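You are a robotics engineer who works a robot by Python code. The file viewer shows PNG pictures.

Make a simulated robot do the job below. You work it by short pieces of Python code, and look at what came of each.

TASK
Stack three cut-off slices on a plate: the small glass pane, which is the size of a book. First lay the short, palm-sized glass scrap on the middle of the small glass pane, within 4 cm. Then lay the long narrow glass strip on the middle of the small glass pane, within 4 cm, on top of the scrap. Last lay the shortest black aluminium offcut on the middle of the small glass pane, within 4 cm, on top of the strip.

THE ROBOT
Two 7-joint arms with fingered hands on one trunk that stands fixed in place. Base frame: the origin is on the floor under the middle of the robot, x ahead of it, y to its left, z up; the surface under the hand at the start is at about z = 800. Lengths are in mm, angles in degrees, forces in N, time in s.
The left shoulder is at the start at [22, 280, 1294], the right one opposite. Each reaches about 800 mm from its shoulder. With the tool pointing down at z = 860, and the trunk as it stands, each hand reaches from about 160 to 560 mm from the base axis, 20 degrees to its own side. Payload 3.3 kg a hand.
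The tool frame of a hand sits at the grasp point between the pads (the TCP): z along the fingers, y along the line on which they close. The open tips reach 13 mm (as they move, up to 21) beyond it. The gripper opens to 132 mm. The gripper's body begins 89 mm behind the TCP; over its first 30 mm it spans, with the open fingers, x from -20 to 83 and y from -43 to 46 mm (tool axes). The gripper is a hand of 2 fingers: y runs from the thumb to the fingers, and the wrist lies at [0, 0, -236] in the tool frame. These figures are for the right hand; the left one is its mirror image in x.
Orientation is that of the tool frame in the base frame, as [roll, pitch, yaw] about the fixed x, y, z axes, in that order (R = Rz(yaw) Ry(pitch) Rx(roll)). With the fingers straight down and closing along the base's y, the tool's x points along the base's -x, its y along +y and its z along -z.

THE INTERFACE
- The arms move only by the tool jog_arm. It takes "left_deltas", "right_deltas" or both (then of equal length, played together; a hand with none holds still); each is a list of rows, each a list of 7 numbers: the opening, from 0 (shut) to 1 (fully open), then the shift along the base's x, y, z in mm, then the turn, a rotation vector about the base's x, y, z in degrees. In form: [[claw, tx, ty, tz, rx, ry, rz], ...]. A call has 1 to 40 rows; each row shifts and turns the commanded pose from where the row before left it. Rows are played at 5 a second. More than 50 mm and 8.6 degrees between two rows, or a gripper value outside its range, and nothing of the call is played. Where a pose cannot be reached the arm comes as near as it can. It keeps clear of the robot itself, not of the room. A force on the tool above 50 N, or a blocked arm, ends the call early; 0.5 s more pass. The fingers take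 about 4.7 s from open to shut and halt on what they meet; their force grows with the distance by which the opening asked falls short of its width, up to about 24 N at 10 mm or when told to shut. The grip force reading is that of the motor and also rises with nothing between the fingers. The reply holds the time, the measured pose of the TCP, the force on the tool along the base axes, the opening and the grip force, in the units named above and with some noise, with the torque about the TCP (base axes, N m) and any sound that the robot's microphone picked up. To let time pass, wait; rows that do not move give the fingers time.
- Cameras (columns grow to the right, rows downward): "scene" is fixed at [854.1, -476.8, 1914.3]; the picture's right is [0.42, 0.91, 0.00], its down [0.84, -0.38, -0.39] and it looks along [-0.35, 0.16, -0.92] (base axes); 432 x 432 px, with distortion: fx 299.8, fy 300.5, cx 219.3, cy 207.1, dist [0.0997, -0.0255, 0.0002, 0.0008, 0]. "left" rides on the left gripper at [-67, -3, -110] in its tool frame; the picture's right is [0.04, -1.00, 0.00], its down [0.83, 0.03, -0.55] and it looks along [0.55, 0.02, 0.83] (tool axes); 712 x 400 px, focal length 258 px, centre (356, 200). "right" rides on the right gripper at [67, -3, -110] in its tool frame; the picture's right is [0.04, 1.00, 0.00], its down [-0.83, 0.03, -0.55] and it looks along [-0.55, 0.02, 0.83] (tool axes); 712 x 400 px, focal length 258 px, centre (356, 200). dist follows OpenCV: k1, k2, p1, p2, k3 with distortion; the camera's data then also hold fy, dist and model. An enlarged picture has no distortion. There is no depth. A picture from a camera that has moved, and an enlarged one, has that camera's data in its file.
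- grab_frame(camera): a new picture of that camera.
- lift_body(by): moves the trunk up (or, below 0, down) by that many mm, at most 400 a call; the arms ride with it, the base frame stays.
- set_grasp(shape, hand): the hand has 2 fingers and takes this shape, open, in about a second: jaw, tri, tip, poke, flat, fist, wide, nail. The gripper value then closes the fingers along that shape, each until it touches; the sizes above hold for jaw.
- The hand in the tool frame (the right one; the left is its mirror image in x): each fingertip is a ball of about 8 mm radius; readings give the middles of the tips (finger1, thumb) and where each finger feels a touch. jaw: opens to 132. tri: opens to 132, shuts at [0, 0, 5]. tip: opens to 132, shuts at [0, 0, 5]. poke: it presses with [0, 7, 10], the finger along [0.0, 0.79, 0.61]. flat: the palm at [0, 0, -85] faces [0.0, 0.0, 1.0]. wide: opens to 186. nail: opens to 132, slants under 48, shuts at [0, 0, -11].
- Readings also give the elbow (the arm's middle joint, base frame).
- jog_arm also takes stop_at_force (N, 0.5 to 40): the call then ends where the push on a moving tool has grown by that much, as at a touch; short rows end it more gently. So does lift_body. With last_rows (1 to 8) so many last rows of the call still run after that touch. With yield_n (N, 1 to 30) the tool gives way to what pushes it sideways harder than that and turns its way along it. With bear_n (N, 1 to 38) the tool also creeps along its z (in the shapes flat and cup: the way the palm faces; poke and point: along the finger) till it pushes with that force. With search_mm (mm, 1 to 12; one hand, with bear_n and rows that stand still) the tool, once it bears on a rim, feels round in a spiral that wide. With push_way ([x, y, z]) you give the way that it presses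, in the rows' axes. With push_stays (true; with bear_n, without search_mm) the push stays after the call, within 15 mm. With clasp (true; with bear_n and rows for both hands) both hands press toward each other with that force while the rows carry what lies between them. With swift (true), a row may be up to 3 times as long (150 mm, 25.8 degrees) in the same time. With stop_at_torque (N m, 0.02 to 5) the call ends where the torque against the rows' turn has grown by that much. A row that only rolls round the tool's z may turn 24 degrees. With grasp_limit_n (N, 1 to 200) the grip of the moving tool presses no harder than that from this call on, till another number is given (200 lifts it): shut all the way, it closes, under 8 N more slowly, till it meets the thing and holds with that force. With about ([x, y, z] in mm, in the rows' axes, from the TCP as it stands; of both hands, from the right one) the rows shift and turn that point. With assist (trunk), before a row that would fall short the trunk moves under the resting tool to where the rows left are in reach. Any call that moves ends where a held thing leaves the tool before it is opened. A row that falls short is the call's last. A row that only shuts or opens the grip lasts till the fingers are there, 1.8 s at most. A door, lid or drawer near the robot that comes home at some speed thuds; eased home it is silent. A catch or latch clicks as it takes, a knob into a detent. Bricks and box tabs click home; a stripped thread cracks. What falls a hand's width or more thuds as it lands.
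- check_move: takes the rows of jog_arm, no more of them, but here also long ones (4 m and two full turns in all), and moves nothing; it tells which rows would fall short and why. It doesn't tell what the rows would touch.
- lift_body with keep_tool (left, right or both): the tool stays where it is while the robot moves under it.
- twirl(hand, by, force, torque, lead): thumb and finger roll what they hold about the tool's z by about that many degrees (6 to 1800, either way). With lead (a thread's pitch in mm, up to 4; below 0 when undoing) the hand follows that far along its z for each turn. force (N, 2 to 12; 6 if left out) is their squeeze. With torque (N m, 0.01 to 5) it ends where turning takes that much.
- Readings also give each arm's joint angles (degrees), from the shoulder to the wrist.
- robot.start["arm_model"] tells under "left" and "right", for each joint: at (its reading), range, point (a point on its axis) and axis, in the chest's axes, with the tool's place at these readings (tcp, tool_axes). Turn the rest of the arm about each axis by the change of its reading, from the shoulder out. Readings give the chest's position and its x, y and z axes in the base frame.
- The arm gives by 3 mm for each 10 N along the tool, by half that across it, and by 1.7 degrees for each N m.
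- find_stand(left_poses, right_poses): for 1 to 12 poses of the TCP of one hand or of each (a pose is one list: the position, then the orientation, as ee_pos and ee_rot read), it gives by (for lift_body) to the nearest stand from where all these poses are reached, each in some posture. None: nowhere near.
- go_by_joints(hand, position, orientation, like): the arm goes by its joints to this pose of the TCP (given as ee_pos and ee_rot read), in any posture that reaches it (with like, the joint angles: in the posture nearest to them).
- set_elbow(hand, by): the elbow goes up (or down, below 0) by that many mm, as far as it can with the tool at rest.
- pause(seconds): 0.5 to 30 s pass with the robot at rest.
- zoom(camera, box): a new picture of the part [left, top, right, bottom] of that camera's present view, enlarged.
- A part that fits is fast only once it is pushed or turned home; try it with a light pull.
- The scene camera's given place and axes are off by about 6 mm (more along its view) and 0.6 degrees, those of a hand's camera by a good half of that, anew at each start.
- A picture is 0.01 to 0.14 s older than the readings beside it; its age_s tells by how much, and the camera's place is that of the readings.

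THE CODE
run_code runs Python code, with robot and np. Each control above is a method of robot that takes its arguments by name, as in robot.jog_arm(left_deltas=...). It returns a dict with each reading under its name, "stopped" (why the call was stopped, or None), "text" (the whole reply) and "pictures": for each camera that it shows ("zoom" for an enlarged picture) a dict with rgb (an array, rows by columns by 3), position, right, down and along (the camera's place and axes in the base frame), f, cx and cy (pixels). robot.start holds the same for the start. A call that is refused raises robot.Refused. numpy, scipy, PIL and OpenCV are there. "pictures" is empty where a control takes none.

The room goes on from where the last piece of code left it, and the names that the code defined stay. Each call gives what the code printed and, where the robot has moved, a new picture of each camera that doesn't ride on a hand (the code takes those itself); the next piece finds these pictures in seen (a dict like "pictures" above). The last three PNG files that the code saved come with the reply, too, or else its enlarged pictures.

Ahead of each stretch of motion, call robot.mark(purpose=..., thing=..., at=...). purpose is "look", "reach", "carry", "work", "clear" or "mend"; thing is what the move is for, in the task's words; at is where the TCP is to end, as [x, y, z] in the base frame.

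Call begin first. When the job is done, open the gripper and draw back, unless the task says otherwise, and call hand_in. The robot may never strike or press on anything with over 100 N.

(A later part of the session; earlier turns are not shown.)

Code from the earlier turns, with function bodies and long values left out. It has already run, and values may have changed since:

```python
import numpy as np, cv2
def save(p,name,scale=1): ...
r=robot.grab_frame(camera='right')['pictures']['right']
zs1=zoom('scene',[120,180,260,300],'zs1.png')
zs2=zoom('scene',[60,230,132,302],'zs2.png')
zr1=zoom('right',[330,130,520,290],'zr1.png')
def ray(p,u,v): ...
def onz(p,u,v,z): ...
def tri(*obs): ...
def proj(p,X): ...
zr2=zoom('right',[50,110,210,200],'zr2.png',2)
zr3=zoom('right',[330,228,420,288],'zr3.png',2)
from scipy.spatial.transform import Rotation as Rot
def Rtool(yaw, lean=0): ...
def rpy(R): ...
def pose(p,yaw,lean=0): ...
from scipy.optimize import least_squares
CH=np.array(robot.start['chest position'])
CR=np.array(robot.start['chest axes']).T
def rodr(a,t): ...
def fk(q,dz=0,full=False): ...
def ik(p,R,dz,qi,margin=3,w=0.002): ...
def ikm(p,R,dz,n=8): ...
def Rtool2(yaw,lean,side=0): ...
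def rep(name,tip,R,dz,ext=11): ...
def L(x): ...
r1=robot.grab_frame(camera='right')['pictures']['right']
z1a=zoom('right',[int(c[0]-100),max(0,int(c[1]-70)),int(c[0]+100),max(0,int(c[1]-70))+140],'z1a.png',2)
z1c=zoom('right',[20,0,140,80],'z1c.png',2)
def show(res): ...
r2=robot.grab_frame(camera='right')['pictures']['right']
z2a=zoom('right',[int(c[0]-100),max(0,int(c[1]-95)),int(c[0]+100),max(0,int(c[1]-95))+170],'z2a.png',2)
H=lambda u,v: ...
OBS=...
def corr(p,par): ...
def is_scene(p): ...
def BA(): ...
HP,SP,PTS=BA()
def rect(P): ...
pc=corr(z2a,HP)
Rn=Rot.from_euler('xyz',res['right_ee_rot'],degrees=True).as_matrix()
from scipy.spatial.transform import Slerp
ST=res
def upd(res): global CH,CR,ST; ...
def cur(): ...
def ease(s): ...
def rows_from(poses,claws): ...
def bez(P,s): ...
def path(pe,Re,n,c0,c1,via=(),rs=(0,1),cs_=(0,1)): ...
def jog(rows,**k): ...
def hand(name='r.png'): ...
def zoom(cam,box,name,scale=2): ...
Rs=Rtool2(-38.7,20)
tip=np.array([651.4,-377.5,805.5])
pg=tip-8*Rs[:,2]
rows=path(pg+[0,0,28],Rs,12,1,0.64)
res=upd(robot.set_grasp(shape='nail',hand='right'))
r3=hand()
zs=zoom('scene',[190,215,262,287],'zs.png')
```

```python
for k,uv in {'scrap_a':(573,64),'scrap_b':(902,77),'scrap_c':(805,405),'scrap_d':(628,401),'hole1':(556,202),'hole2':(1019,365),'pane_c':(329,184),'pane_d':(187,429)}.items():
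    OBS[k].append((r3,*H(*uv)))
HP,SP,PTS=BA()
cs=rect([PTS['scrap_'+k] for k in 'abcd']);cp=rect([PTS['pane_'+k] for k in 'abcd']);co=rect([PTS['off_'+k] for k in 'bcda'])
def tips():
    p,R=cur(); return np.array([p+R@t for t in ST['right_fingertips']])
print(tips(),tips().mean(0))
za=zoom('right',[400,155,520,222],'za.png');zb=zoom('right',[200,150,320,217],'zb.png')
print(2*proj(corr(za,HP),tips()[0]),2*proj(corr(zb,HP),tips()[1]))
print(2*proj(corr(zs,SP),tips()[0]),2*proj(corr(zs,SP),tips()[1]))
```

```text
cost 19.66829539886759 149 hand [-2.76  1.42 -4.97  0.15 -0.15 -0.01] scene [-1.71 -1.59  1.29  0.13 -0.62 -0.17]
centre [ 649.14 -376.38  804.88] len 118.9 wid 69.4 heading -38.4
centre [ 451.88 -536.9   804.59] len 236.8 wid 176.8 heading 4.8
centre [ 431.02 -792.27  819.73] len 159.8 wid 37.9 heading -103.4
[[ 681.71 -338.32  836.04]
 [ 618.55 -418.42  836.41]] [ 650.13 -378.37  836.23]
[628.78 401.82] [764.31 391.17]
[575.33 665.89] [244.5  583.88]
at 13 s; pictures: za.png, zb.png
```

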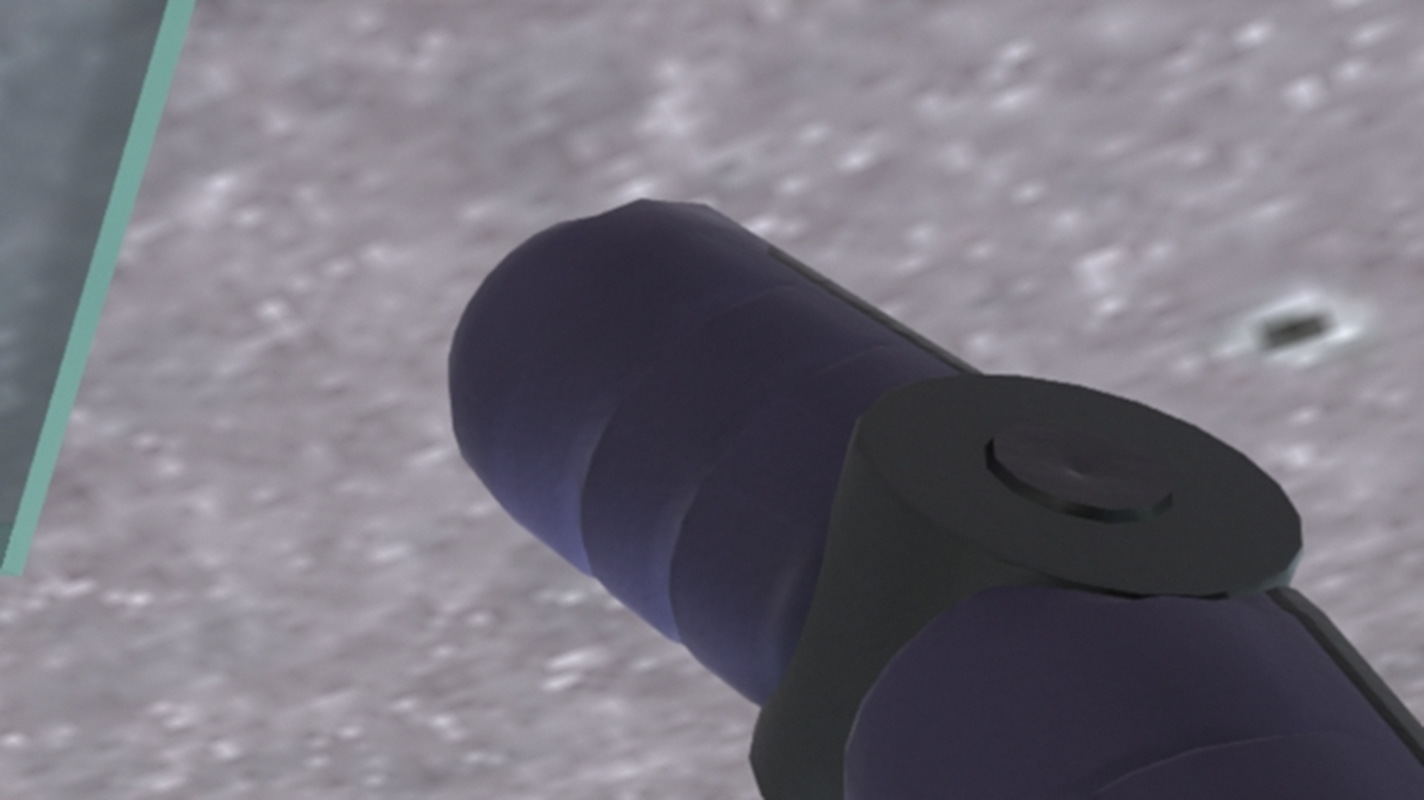

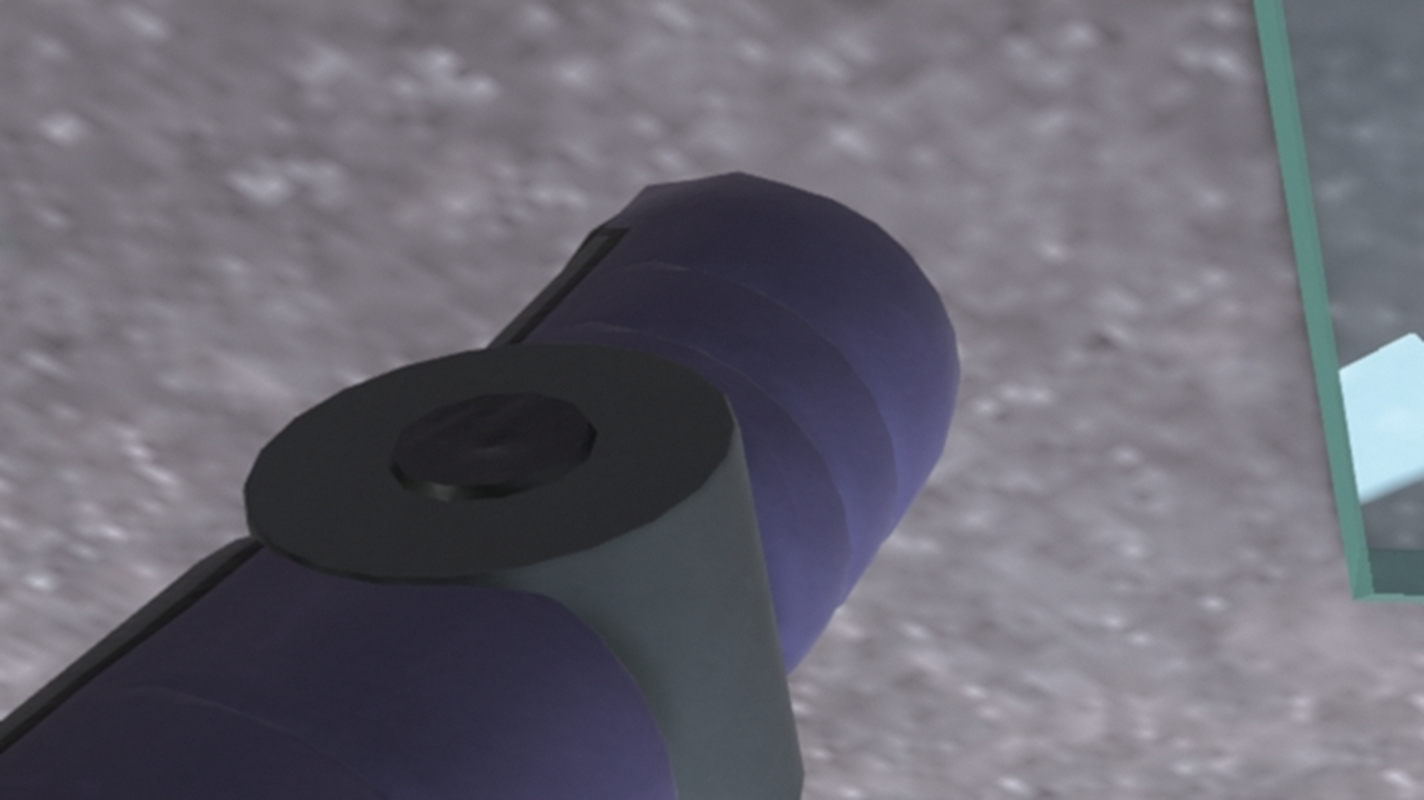

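```python
d=cs[:2]-tips().mean(0)[:2]
rows=[[0.64,d[0]/4,d[1]/4,-5,0,0,0]]*4+[[0.64,0,0,-3,0,0,0]]+[[0.64,0,0,-1.5,0,0,0]]*10
jog([L(x) for x in rows],stop_at_force=3)
print(tips())
r4=hand()
zs=zoom('scene',[190,225,262,297],'zs.png')
```

```text
t 15.4 stopped stopped in row 10 (right hand): the force on the tool changed by as much as was asked; the commanded pose now lies on the row's line, as far along as the tool got
  right_ee_pos: [648.0, -374.8, 815.9]
  right_ee_rot: [-179.8, 20.2, 141.4]
  right_ft_force: [1.2, -0.6, 0.1]
  right_wrist_torque: [-0.04, 0.01, 0.02]
  right_finger_gap: 83.5
  right_gripper_force: 0.0
  right_shape: nail
  right_fingertips: [[-0.3, 50.6, 4.7], [-1.0, -51.4, 5.1]]
  right_joint angles: [75.7, 8.6, -8.9, 44.1, -2.1, -97.2, -52.6]
  right_elbow: [321.7, -318.9, 959.8]
  right joints allow a turn about the tool's z of: [270.0, -160.0]
  chest position: [25.8, 0.2, 1032.7]
  stopped in row 10 (right hand): the force on the tool changed by as much as was asked; the commanded pose now lies on the row's line, as far along as the tool got
[[ 681.09 -336.49  811.43]
 [ 617.98 -416.63  811.63]]
at 15 s; pictures: scene, r.png, zs.png
```

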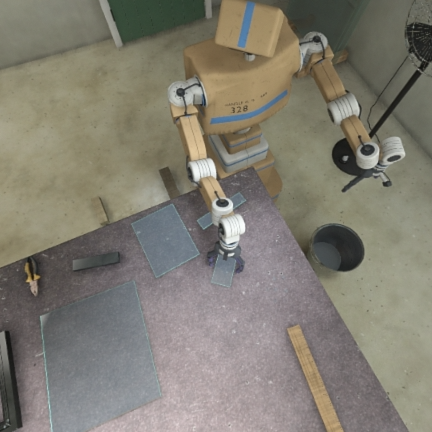

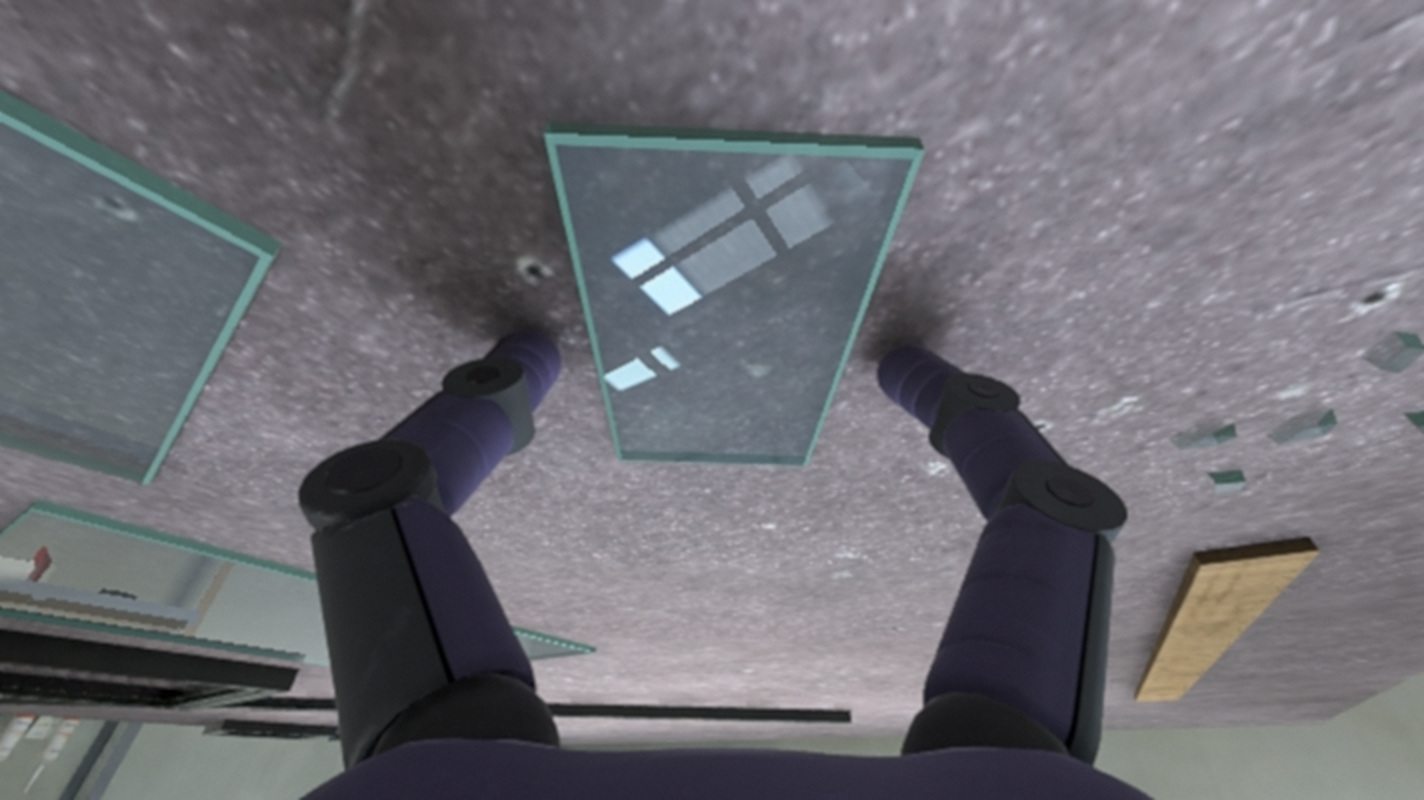

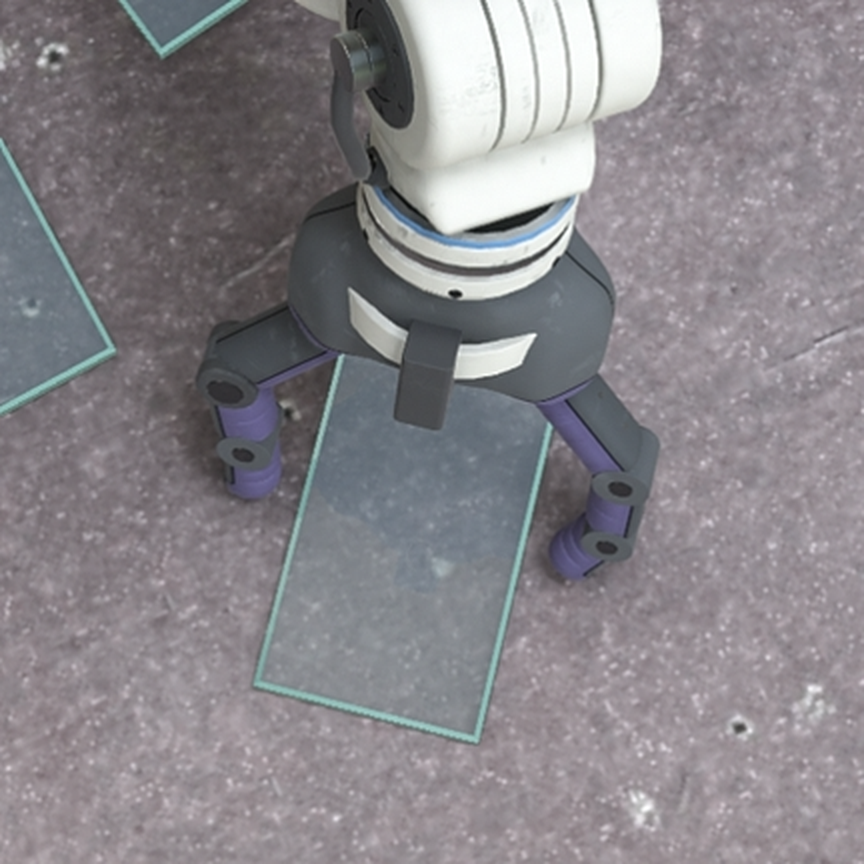

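```python
jog([[0.64,0,0,0,0,0,0]]*3,bear_n=3,push_way=[0,0,-1])
print(tips())
jog([[0,0,0,0,0,0,0]]*2,bear_n=3,push_way=[0,0,-1],grasp_limit_n=6)
print(tips())
r5=hand()
zs=zoom('scene',[190,225,262,297],'zs.png')
```

```text
t 16.1 stopped None
  right_ee_pos: [648.3, -374.4, 815.4]
  right_ee_rot: [179.9, 20.2, 141.3]
  right_ft_force: [0.5, -0.4, 3.0]
  right_mean force: [0.01, -0.69, 2.28]
  right_wrist_torque: [0.09, -0.12, -0.05]
  right_finger_gap: 83.4
  right_gripper_force: 0.1
  right_shape: nail
  right_fingertips: [[-0.3, 50.6, 4.7], [-1.0, -51.4, 5.1]]
  right_touch: [[4.7, 52.7, 13.3], -]
  right_joint angles: [75.5, 8.6, -8.8, 44.4, -2.1, -97.1, -52.5]
  right_elbow: [321.9, -318.8, 958.6]
  right joints allow a turn about the tool's z of: [270.0, -160.0]
  chest position: [25.6, 0.2, 1032.8]
[[ 681.4  -336.08  811.18]
 [ 618.3  -416.21  810.87]]
t 21.5 stopped None
  right_ee_pos: [646.8, -373.8, 814.6]
  right_ee_rot: [-179.7, 19.9, 141.4]
  right_ft_force: [-0.2, -0.4, 3.8]
  right_mean force: [-0.25, -1.0, 3.21]
  right_wrist_torque: [-0.18, 0.16, -0.03]
  right_finger_gap: 59.6
  right_gripper_force: 5.7
  right_shape: nail
  right_fingertips: [[0.5, 2.5, -14.6], [0.4, -57.3, 5.9]]
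  right_touch: [-, [4.5, -59.8, 15.1]]
  right_joint angles: [75.9, 8.6, -8.9, 43.7, -2.2, -97.3, -52.6]
  right_elbow: [322.5, -317.5, 962.4]
  right joints allow a turn about the tool's z of: [270.0, -160.0]
  chest position: [25.4, 0.3, 1032.8]
[[ 644.16 -368.4   828.15]
 [ 612.23 -419.56  809.2 ]]
at 22 s; pictures: scene, r.png, zs.png
```

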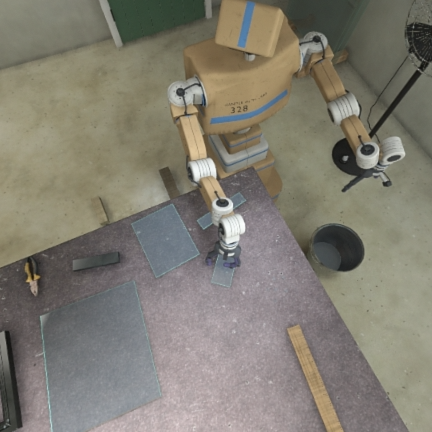

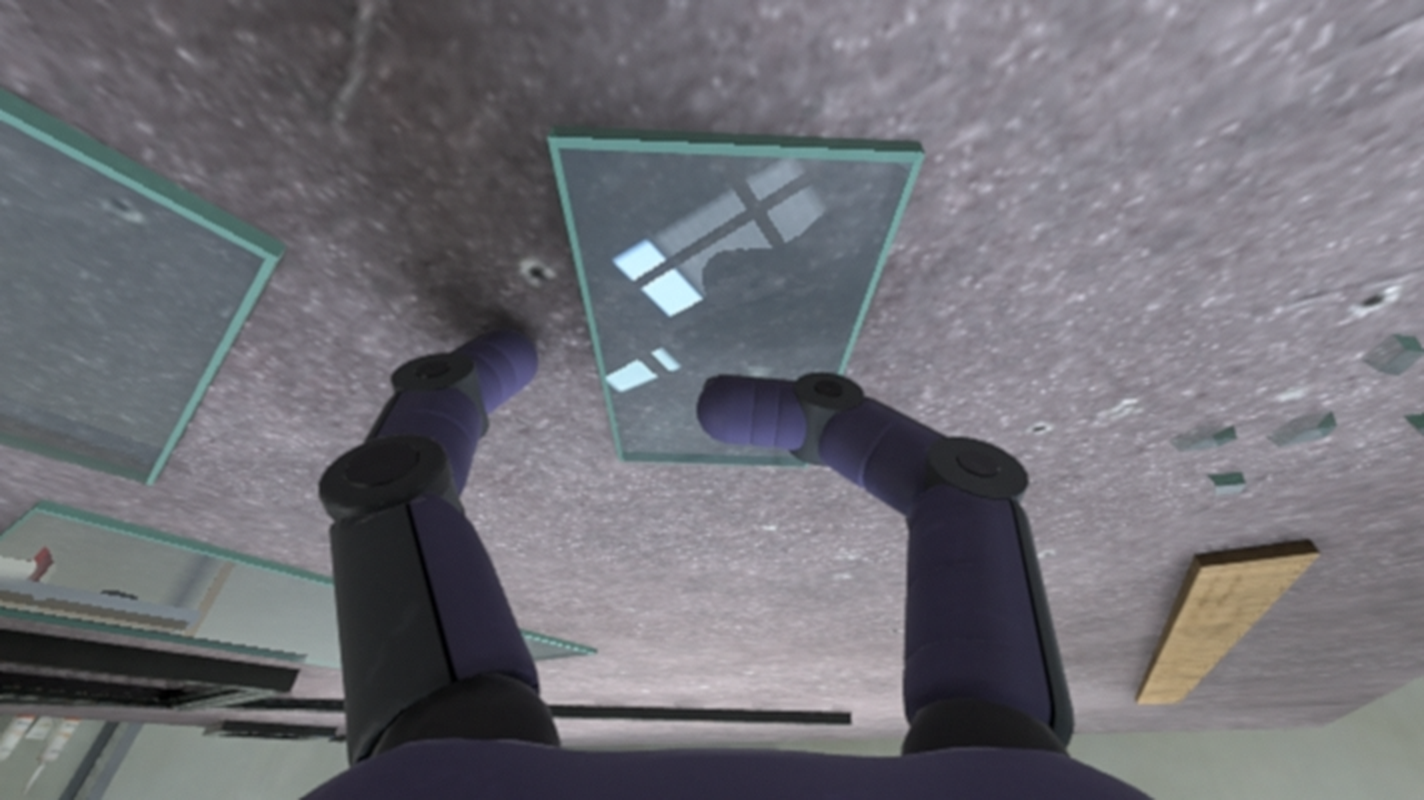

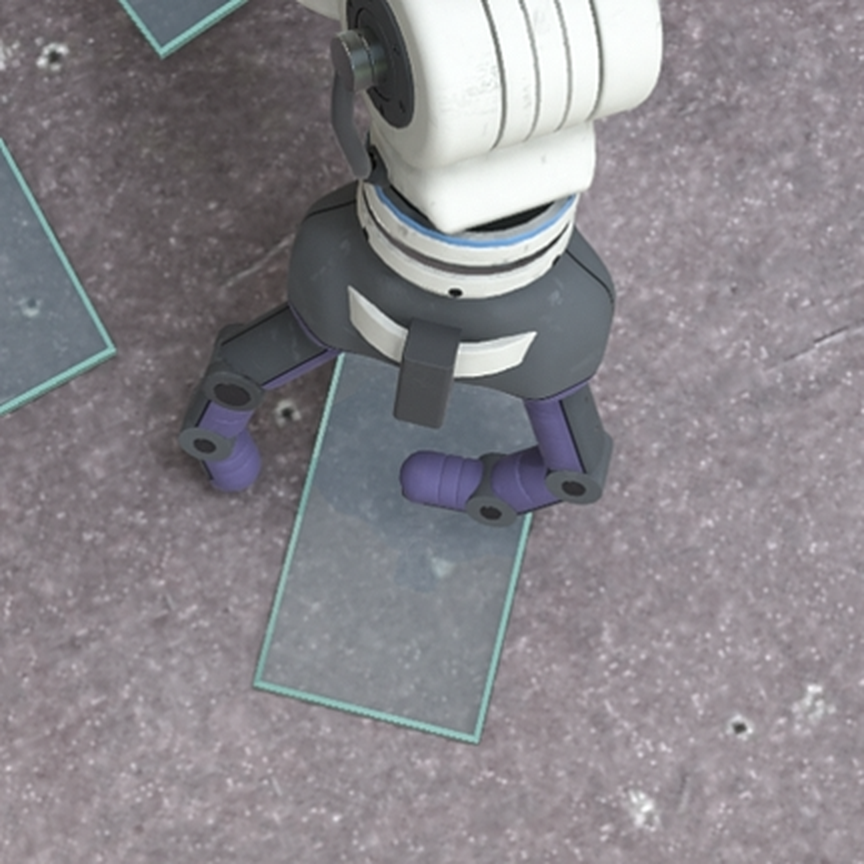

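```python
robot.mark(purpose='mend',thing='short, palm-sized glass scrap',at=[645.6,-373.6,820.0])
jog([[0.3,0,0,5,0,0,0],[0.6,-0.6,0.2,6,0,0,0],[0.64,-0.6,0.2,4,0,0,0]])
res=upd(robot.set_grasp(shape='jaw',hand='right'));show(res)
jog([[0.6,0,0,-2,0,0,0],[0.6,0,0,-1,0,0,0]])
print(tips())
r6=hand()
zs=zoom('scene',[190,225,262,297],'zs.png')
```

```text
t 23.6 stopped None
  right_ee_pos: [646.3, -373.9, 829.4]
  right_ee_rot: [179.8, 19.9, 141.3]
  right_ft_force: [0.2, -0.6, -0.5]
  right_wrist_torque: [0.03, 0.0, 0.01]
  right_finger_gap: 83.7
  right_gripper_force: 0.0
  right_shape: nail
  right_fingertips: [[-0.2, 50.6, 4.9], [0.3, -50.6, 4.7]]
  right_joint angles: [76.7, 8.6, -8.4, 45.1, -2.5, -99.1, -52.8]
  right_elbow: [320.3, -320.1, 968.5]
  right joints allow a turn about the tool's z of: [270.0, -160.0]
  chest position: [25.8, 0.2, 1032.8]
t 24.5 stopped None
  right_ee_pos: [646.4, -373.9, 829.5]
  right_ee_rot: [179.8, 19.9, 141.3]
  right_ft_force: [-0.8, 0.1, 0.3]
  right_wrist_torque: [-0.04, -0.02, -0.03]
  right_finger_gap: 131.0
  right_gripper_force: 0.0
  right_shape: jaw
  right_fingertips: [[-0.2, 73.5, 5.4], [0.6, -74.1, 5.5]]
  right_joint angles: [76.7, 8.6, -8.4, 45.0, -2.5, -99.1, -52.8]
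  right_elbow: [320.3, -320.1, 968.5]
  chest position: [25.8, 0.2, 1032.8]
t 25.3 stopped None
  right_ee_pos: [646.2, -373.9, 825.7]
  right_ee_rot: [179.8, 19.9, 141.3]
  right_ft_force: [-0.5, 0.2, 0.0]
  right_wrist_torque: [0.01, 0.0, -0.01]
  right_finger_gap: 99.6
  right_gripper_force: 0.0
  right_shape: jaw
  right_fingertips: [[0.2, 53.3, 6.0], [-0.4, -56.4, 5.0]]
  right_joint angles: [76.3, 8.6, -8.4, 45.2, -2.5, -98.9, -52.7]
  right_elbow: [323.6, -323.2, 961.7]
  right joints allow a turn about the tool's z of: [270.0, -160.0]
  chest position: [25.8, 0.2, 1032.8]
[[ 680.94 -333.41  820.17]
 [ 612.62 -419.24  820.95]]
at 26 s; pictures: scene, r.png, zs.png
```

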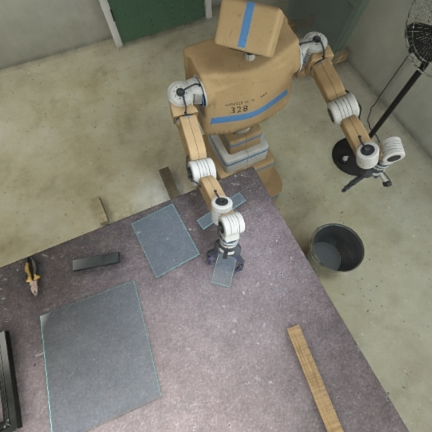

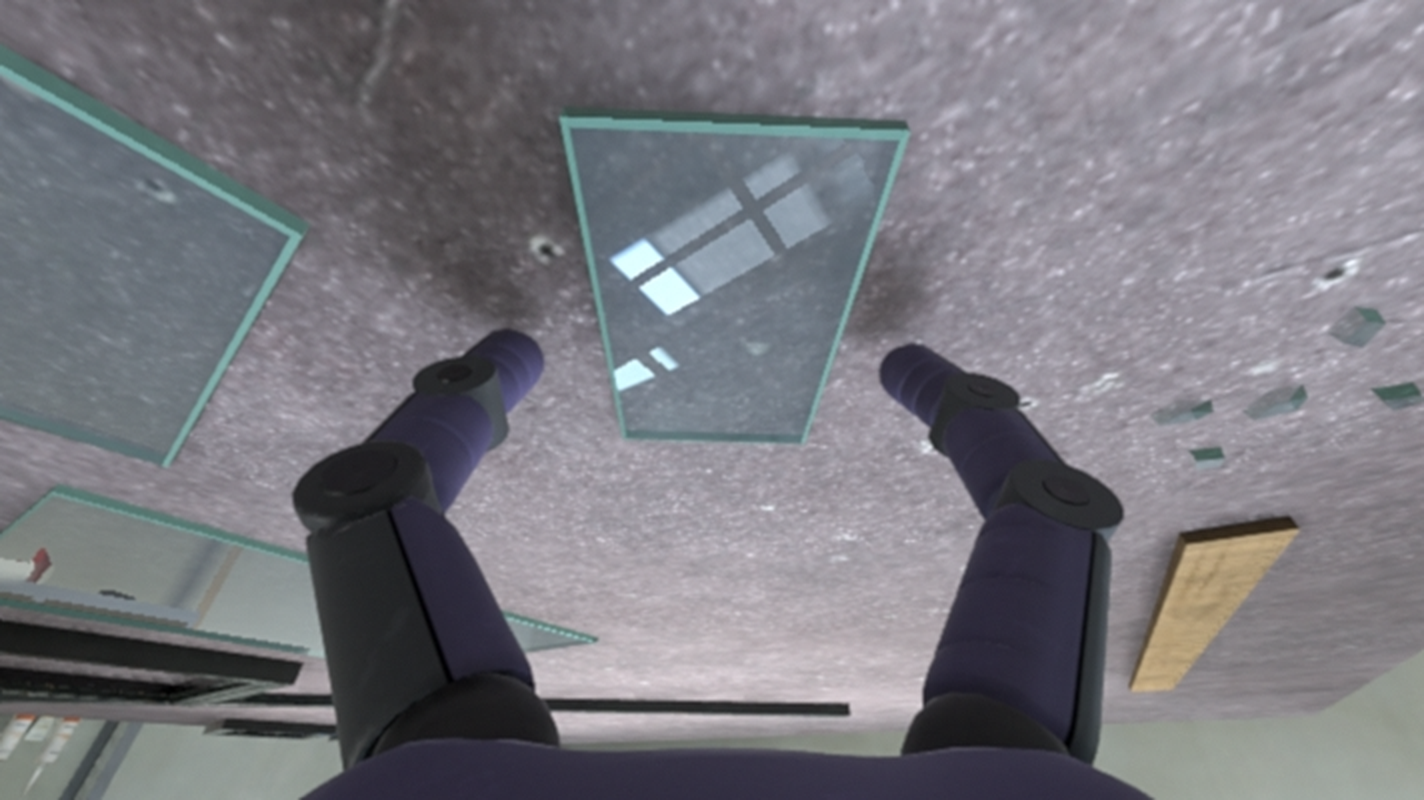

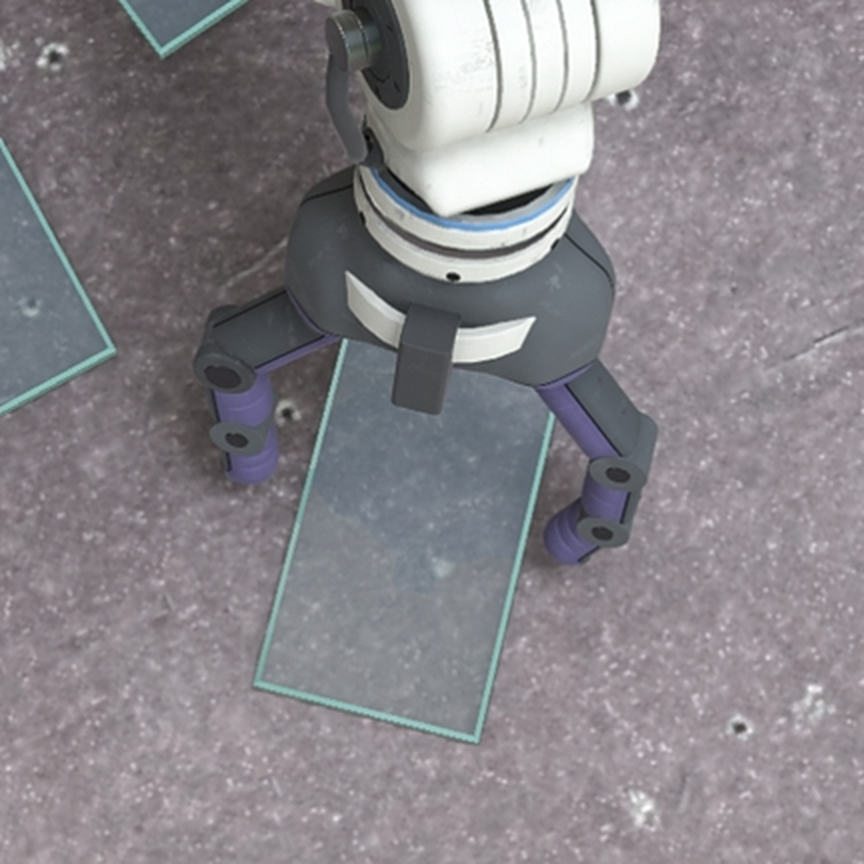

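```python
for k,uv in {'scrap_a':(545,133),'scrap_b':(924,150),'scrap_c':(808,465),'scrap_d':(619,460),'hole1':(534,269),'hole2':(1043,427),'pane_c':(279,255),'pane_d':(147,485)}.items():
    OBS[k].append((r4,*H(*uv)))
HP,SP,PTS=BA()
cs=rect([PTS['scrap_'+k] for k in 'abcd']);cp=rect([PTS['pane_'+k] for k in 'abcd']);co=rect([PTS['off_'+k] for k in 'bcda'])
zz=zoom('right',[230,130,490,260],'zz.png')
print(robot.check_move(right_deltas=[[0.6,0,0,0,0,0,0]])['text'])
def toolpt(p,u,v,x=0):
    o,d=ray(corr(p,HP),u,v);P,R=cur();o=R.T@(o-P);d=R.T@d
    return o+d*(x-o[0])/d[0]
for n,uv,x in [('mid',(1067,491),11),('dist',(981,390),9.5),('tip',(911,377),0)]: print(n,toolpt(r6,*H(*uv),x))
```

```text
cost 45.232945857032625 165 hand [-2.42  0.49 -5.93  0.14 -0.01  0.05] scene [-0.89 -1.78 -1.13  0.16 -0.62 -0.31]
centre [ 649.2  -375.02  803.83] len 119.1 wid 69.6 heading -38.2
centre [ 451.57 -536.17  803.21] len 237.8 wid 177.1 heading 4.8
centre [ 431.04 -793.28  816.58] len 161.0 wid 38.1 heading -103.3
every row is in reach
right fingertips at the last pose, as now bent (base frame): [[678.0, -339.0, 821.0], [615.0, -417.0, 822.0]]
mid [ 11.    58.78 -49.39]
dist [  9.5   59.64 -14.19]
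tip [ 0.   52.55  7.09]
at 26 s; pictures: scene, zz.png
```

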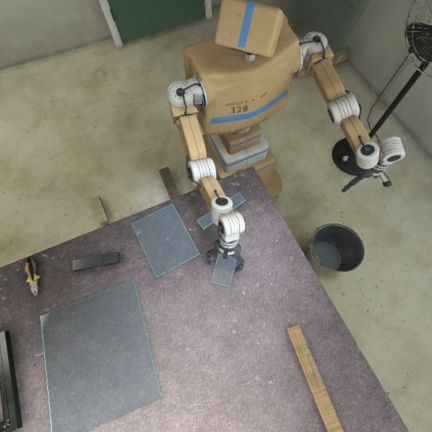

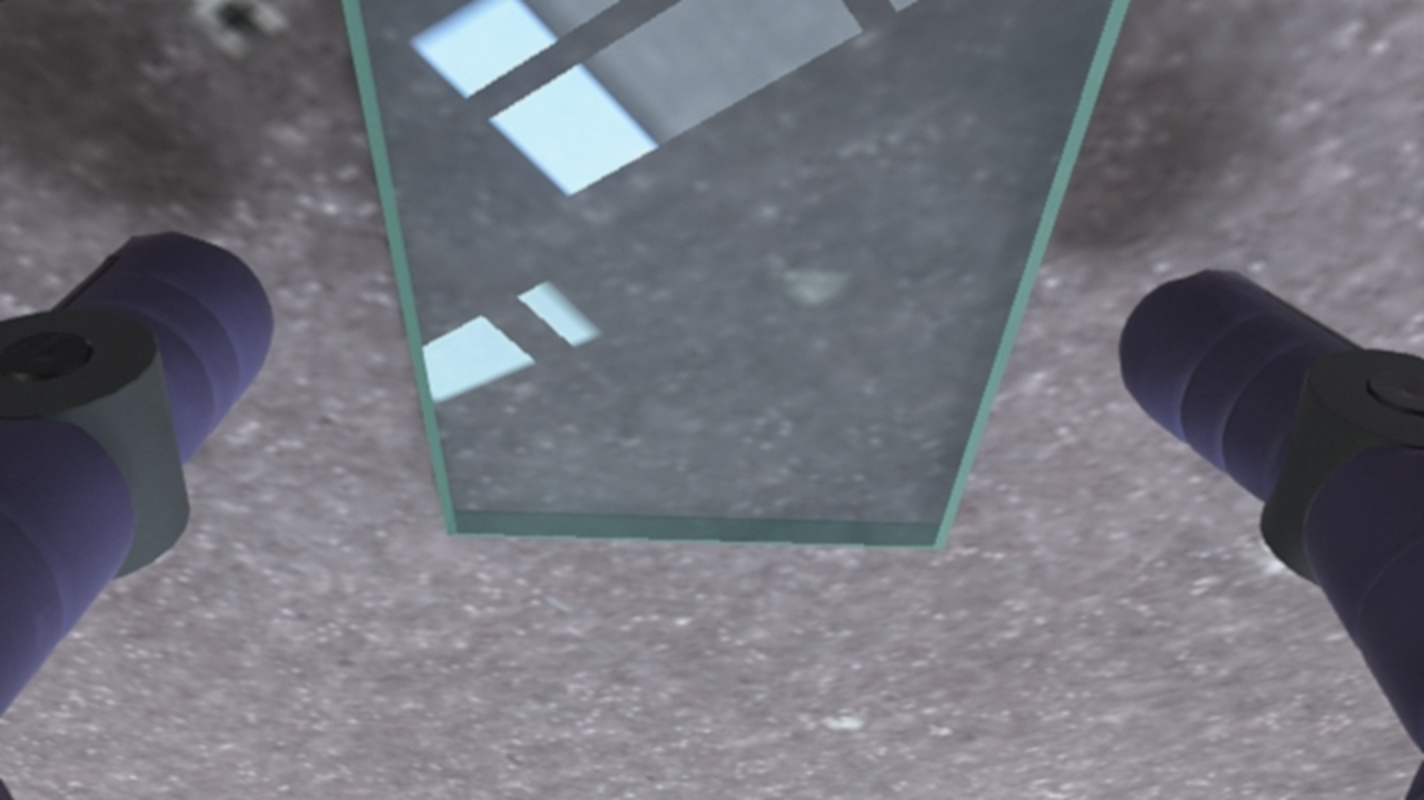

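```python
robot.mark(purpose='reach',thing='short, palm-sized glass scrap',at=[648.0,-373.5,814.7])
uh=np.array([np.cos(np.radians(-38.4)),np.sin(np.radians(-38.4)),0])
rows=[L([0.575,0.6,0.15,-2.4,*(0.09*uh)])]*3+[[0.575,0,0,-0.8,0,0,0]]*7
jog(rows,stop_at_force=1.5,grasp_limit_n=10)
print(tips())
zz=zoom('right',[230,130,490,260],'zz.png')
zs=zoom('scene',[190,225,262,297],'zs.png')
```

```text
t 28.4 stopped stopped in row 10 (right hand): the force on the tool changed by as much as was asked; the commanded pose now lies on the row's line, as far along as the tool got
  right_ee_pos: [649.1, -373.3, 814.8]
  right_ee_rot: [179.7, 19.9, 141.3]
  right_ft_force: [-1.1, 0.4, 0.4]
  right_wrist_torque: [-0.01, 0.0, -0.02]
  right_finger_gap: 76.5
  right_gripper_force: 0.0
  right_shape: jaw
  right_fingertips: [[-0.3, 46.4, 4.8], [-0.2, -46.1, 5.2]]
  right_joint angles: [76.0, 8.5, -8.5, 43.6, -2.4, -96.9, -52.5]
  right_elbow: [321.1, -320.2, 961.2]
  right joints allow a turn about the tool's z of: [270.0, -160.0]
  chest position: [25.8, 0.2, 1032.7]
  stopped in row 10 (right hand): the force on the tool changed by as much as was asked; the commanded pose now lies on the row's line, as far along as the tool got
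[[ 679.56 -338.22  810.62]
 [ 621.89 -410.53  809.75]]
at 28 s; pictures: scene, zz.png, zs.png
```

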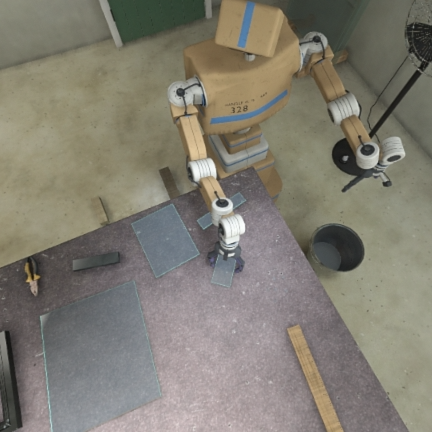

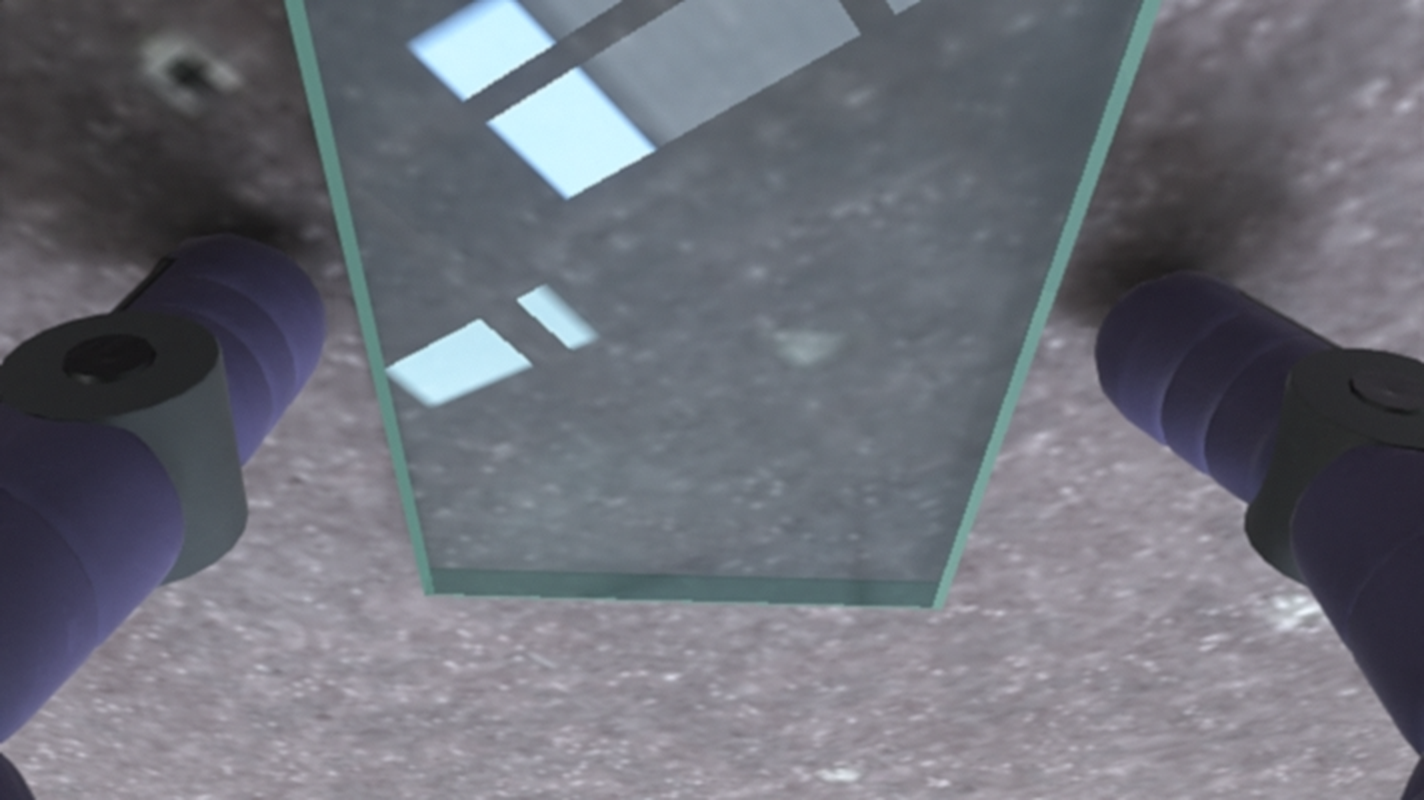

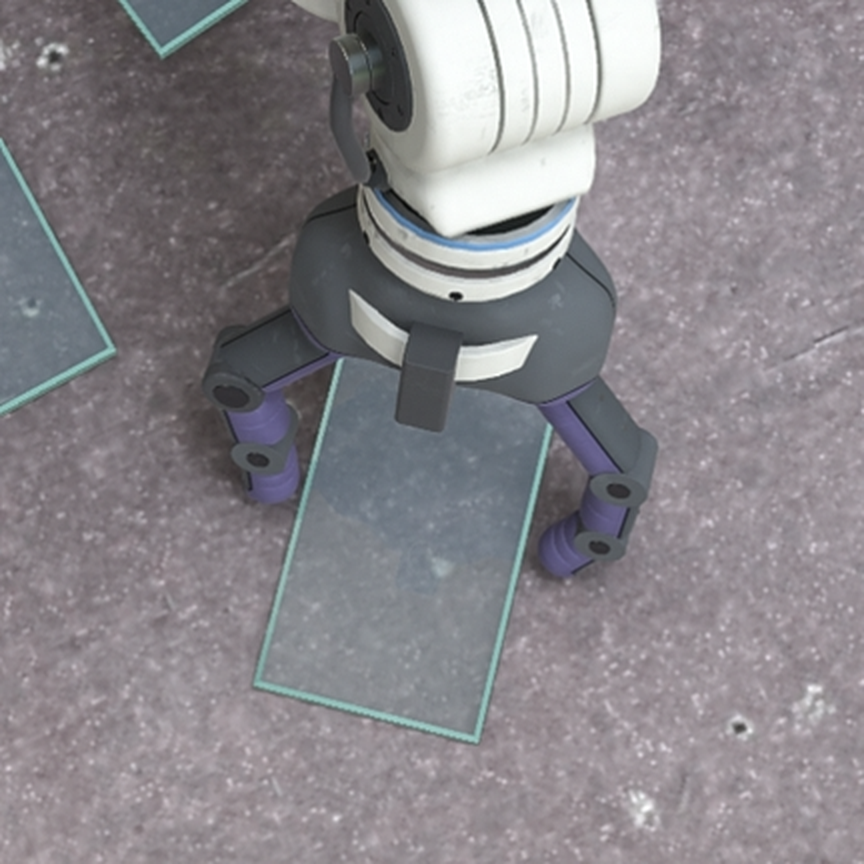

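```python
jog([[0.55,-0.4,-0.5,0,0,0,0],[0.52,0,0,0,0,0,0],[0.49,0,0,0,0,0,0],[0.46,0,0,0,0,0,0],[0.46,0,0,0,0,0,0],[0.46,0,0,0,0,0,0]])
print(tips())
zz=zoom('right',[230,130,490,260],'zz.png')
zs=zoom('scene',[190,225,262,297],'zs.png')
```

```text
t 30.1 stopped None
  right_ee_pos: [648.2, -373.4, 817.1]
  right_ee_rot: [179.6, 19.9, 141.3]
  right_ft_force: [1.5, 0.1, 3.7]
  right_mean force: [0.73, 0.1, 2.27]
  right_wrist_torque: [-0.03, -0.02, -0.03]
  right_finger_gap: 52.8
  right_gripper_force: 0.4
  right_shape: jaw
  right_fingertips: [[-0.6, 33.7, 5.1], [-0.5, -35.3, 4.3]]
  right_touch: [[2.9, 33.0, 12.6], [2.6, -35.2, 10.6]]
  right_joint angles: [75.8, 8.5, -8.5, 44.2, -2.4, -97.2, -52.4]
  right_elbow: [317.8, -320.4, 959.9]
  right joints allow a turn about the tool's z of: [270.0, -160.0]
  chest position: [25.6, 0.4, 1032.8]
[[ 671.02 -348.46  812.73]
 [ 627.72 -402.19  813.  ]]
at 30 s; pictures: scene, zz.png, zs.png
```

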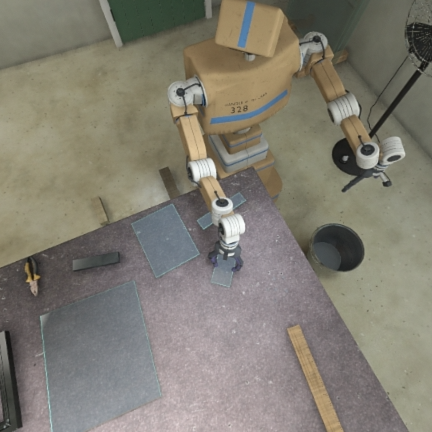

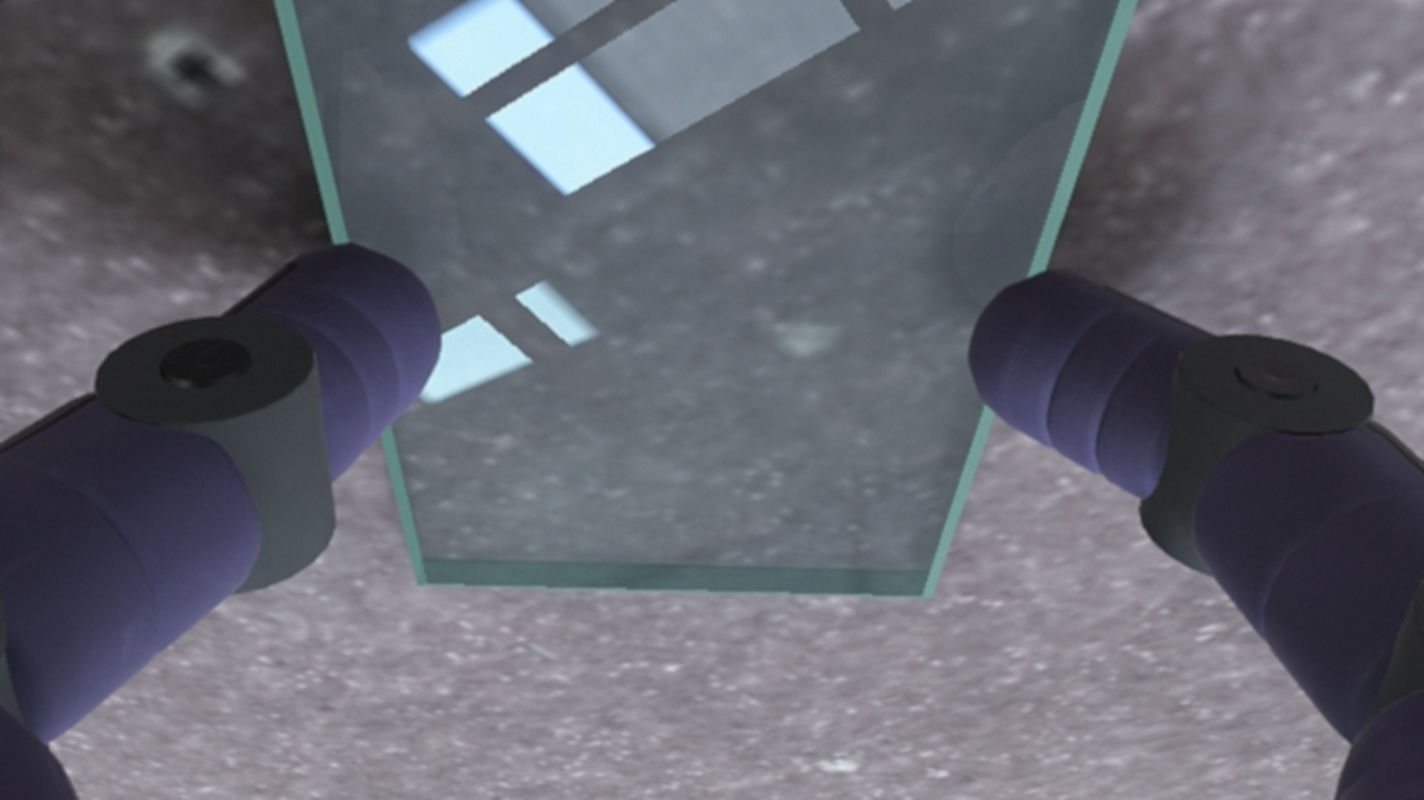

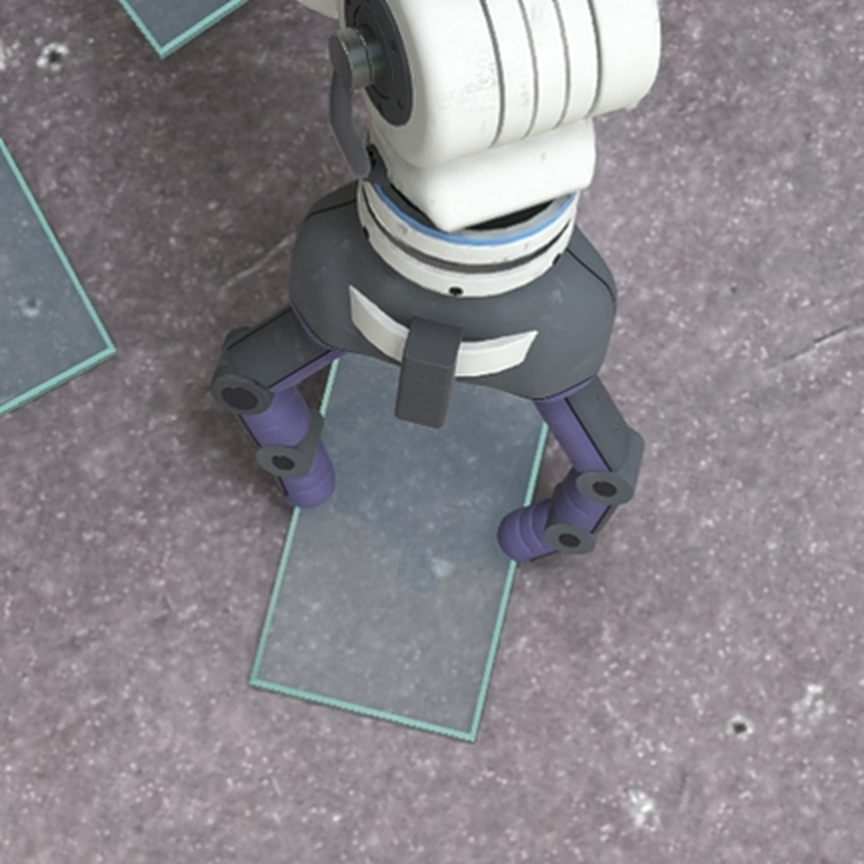

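```python
jog([[0.38,0,0,-0.3,0,0,0],[0.34,0,0,0,0,0,0],[0.31,0,0,0,0,0,0],[0.31,0,0,0,0,0,0],[0.31,0,0,0,0,0,0],[0.31,0,0,0,0,0,0]],grasp_limit_n=8)
print(tips())
zz=zoom('right',[230,130,490,260],'zz.png')
zs=zoom('scene',[190,225,262,297],'zs.png')
```

```text
t 31.6 stopped None
  right_ee_pos: [647.9, -373.2, 817.6]
  right_ee_rot: [179.7, 19.9, 141.4]
  right_ft_force: [0.4, -0.1, 4.4]
  right_mean force: [0.17, 0.17, 4.03]
  right_wrist_torque: [0.0, 0.03, 0.02]
  right_finger_gap: 50.4
  right_gripper_force: 7.6
  right_shape: jaw
  right_fingertips: [[-0.6, 33.7, 5.1], [0.2, -34.0, 4.6]]
  right_touch: [[0.6, 32.9, 13.2], [2.3, -35.7, 13.3]]
  right_joint angles: [75.9, 8.5, -8.5, 44.0, -2.4, -97.3, -52.4]
  right_elbow: [320.7, -319.5, 962.5]
  right joints allow a turn about the tool's z of: [270.0, -160.0]
  chest position: [25.3, 0.5, 1032.8]
[[ 670.69 -348.24  813.17]
 [ 627.83 -400.65  813.04]]
at 32 s; pictures: scene, zz.png, zs.png
```

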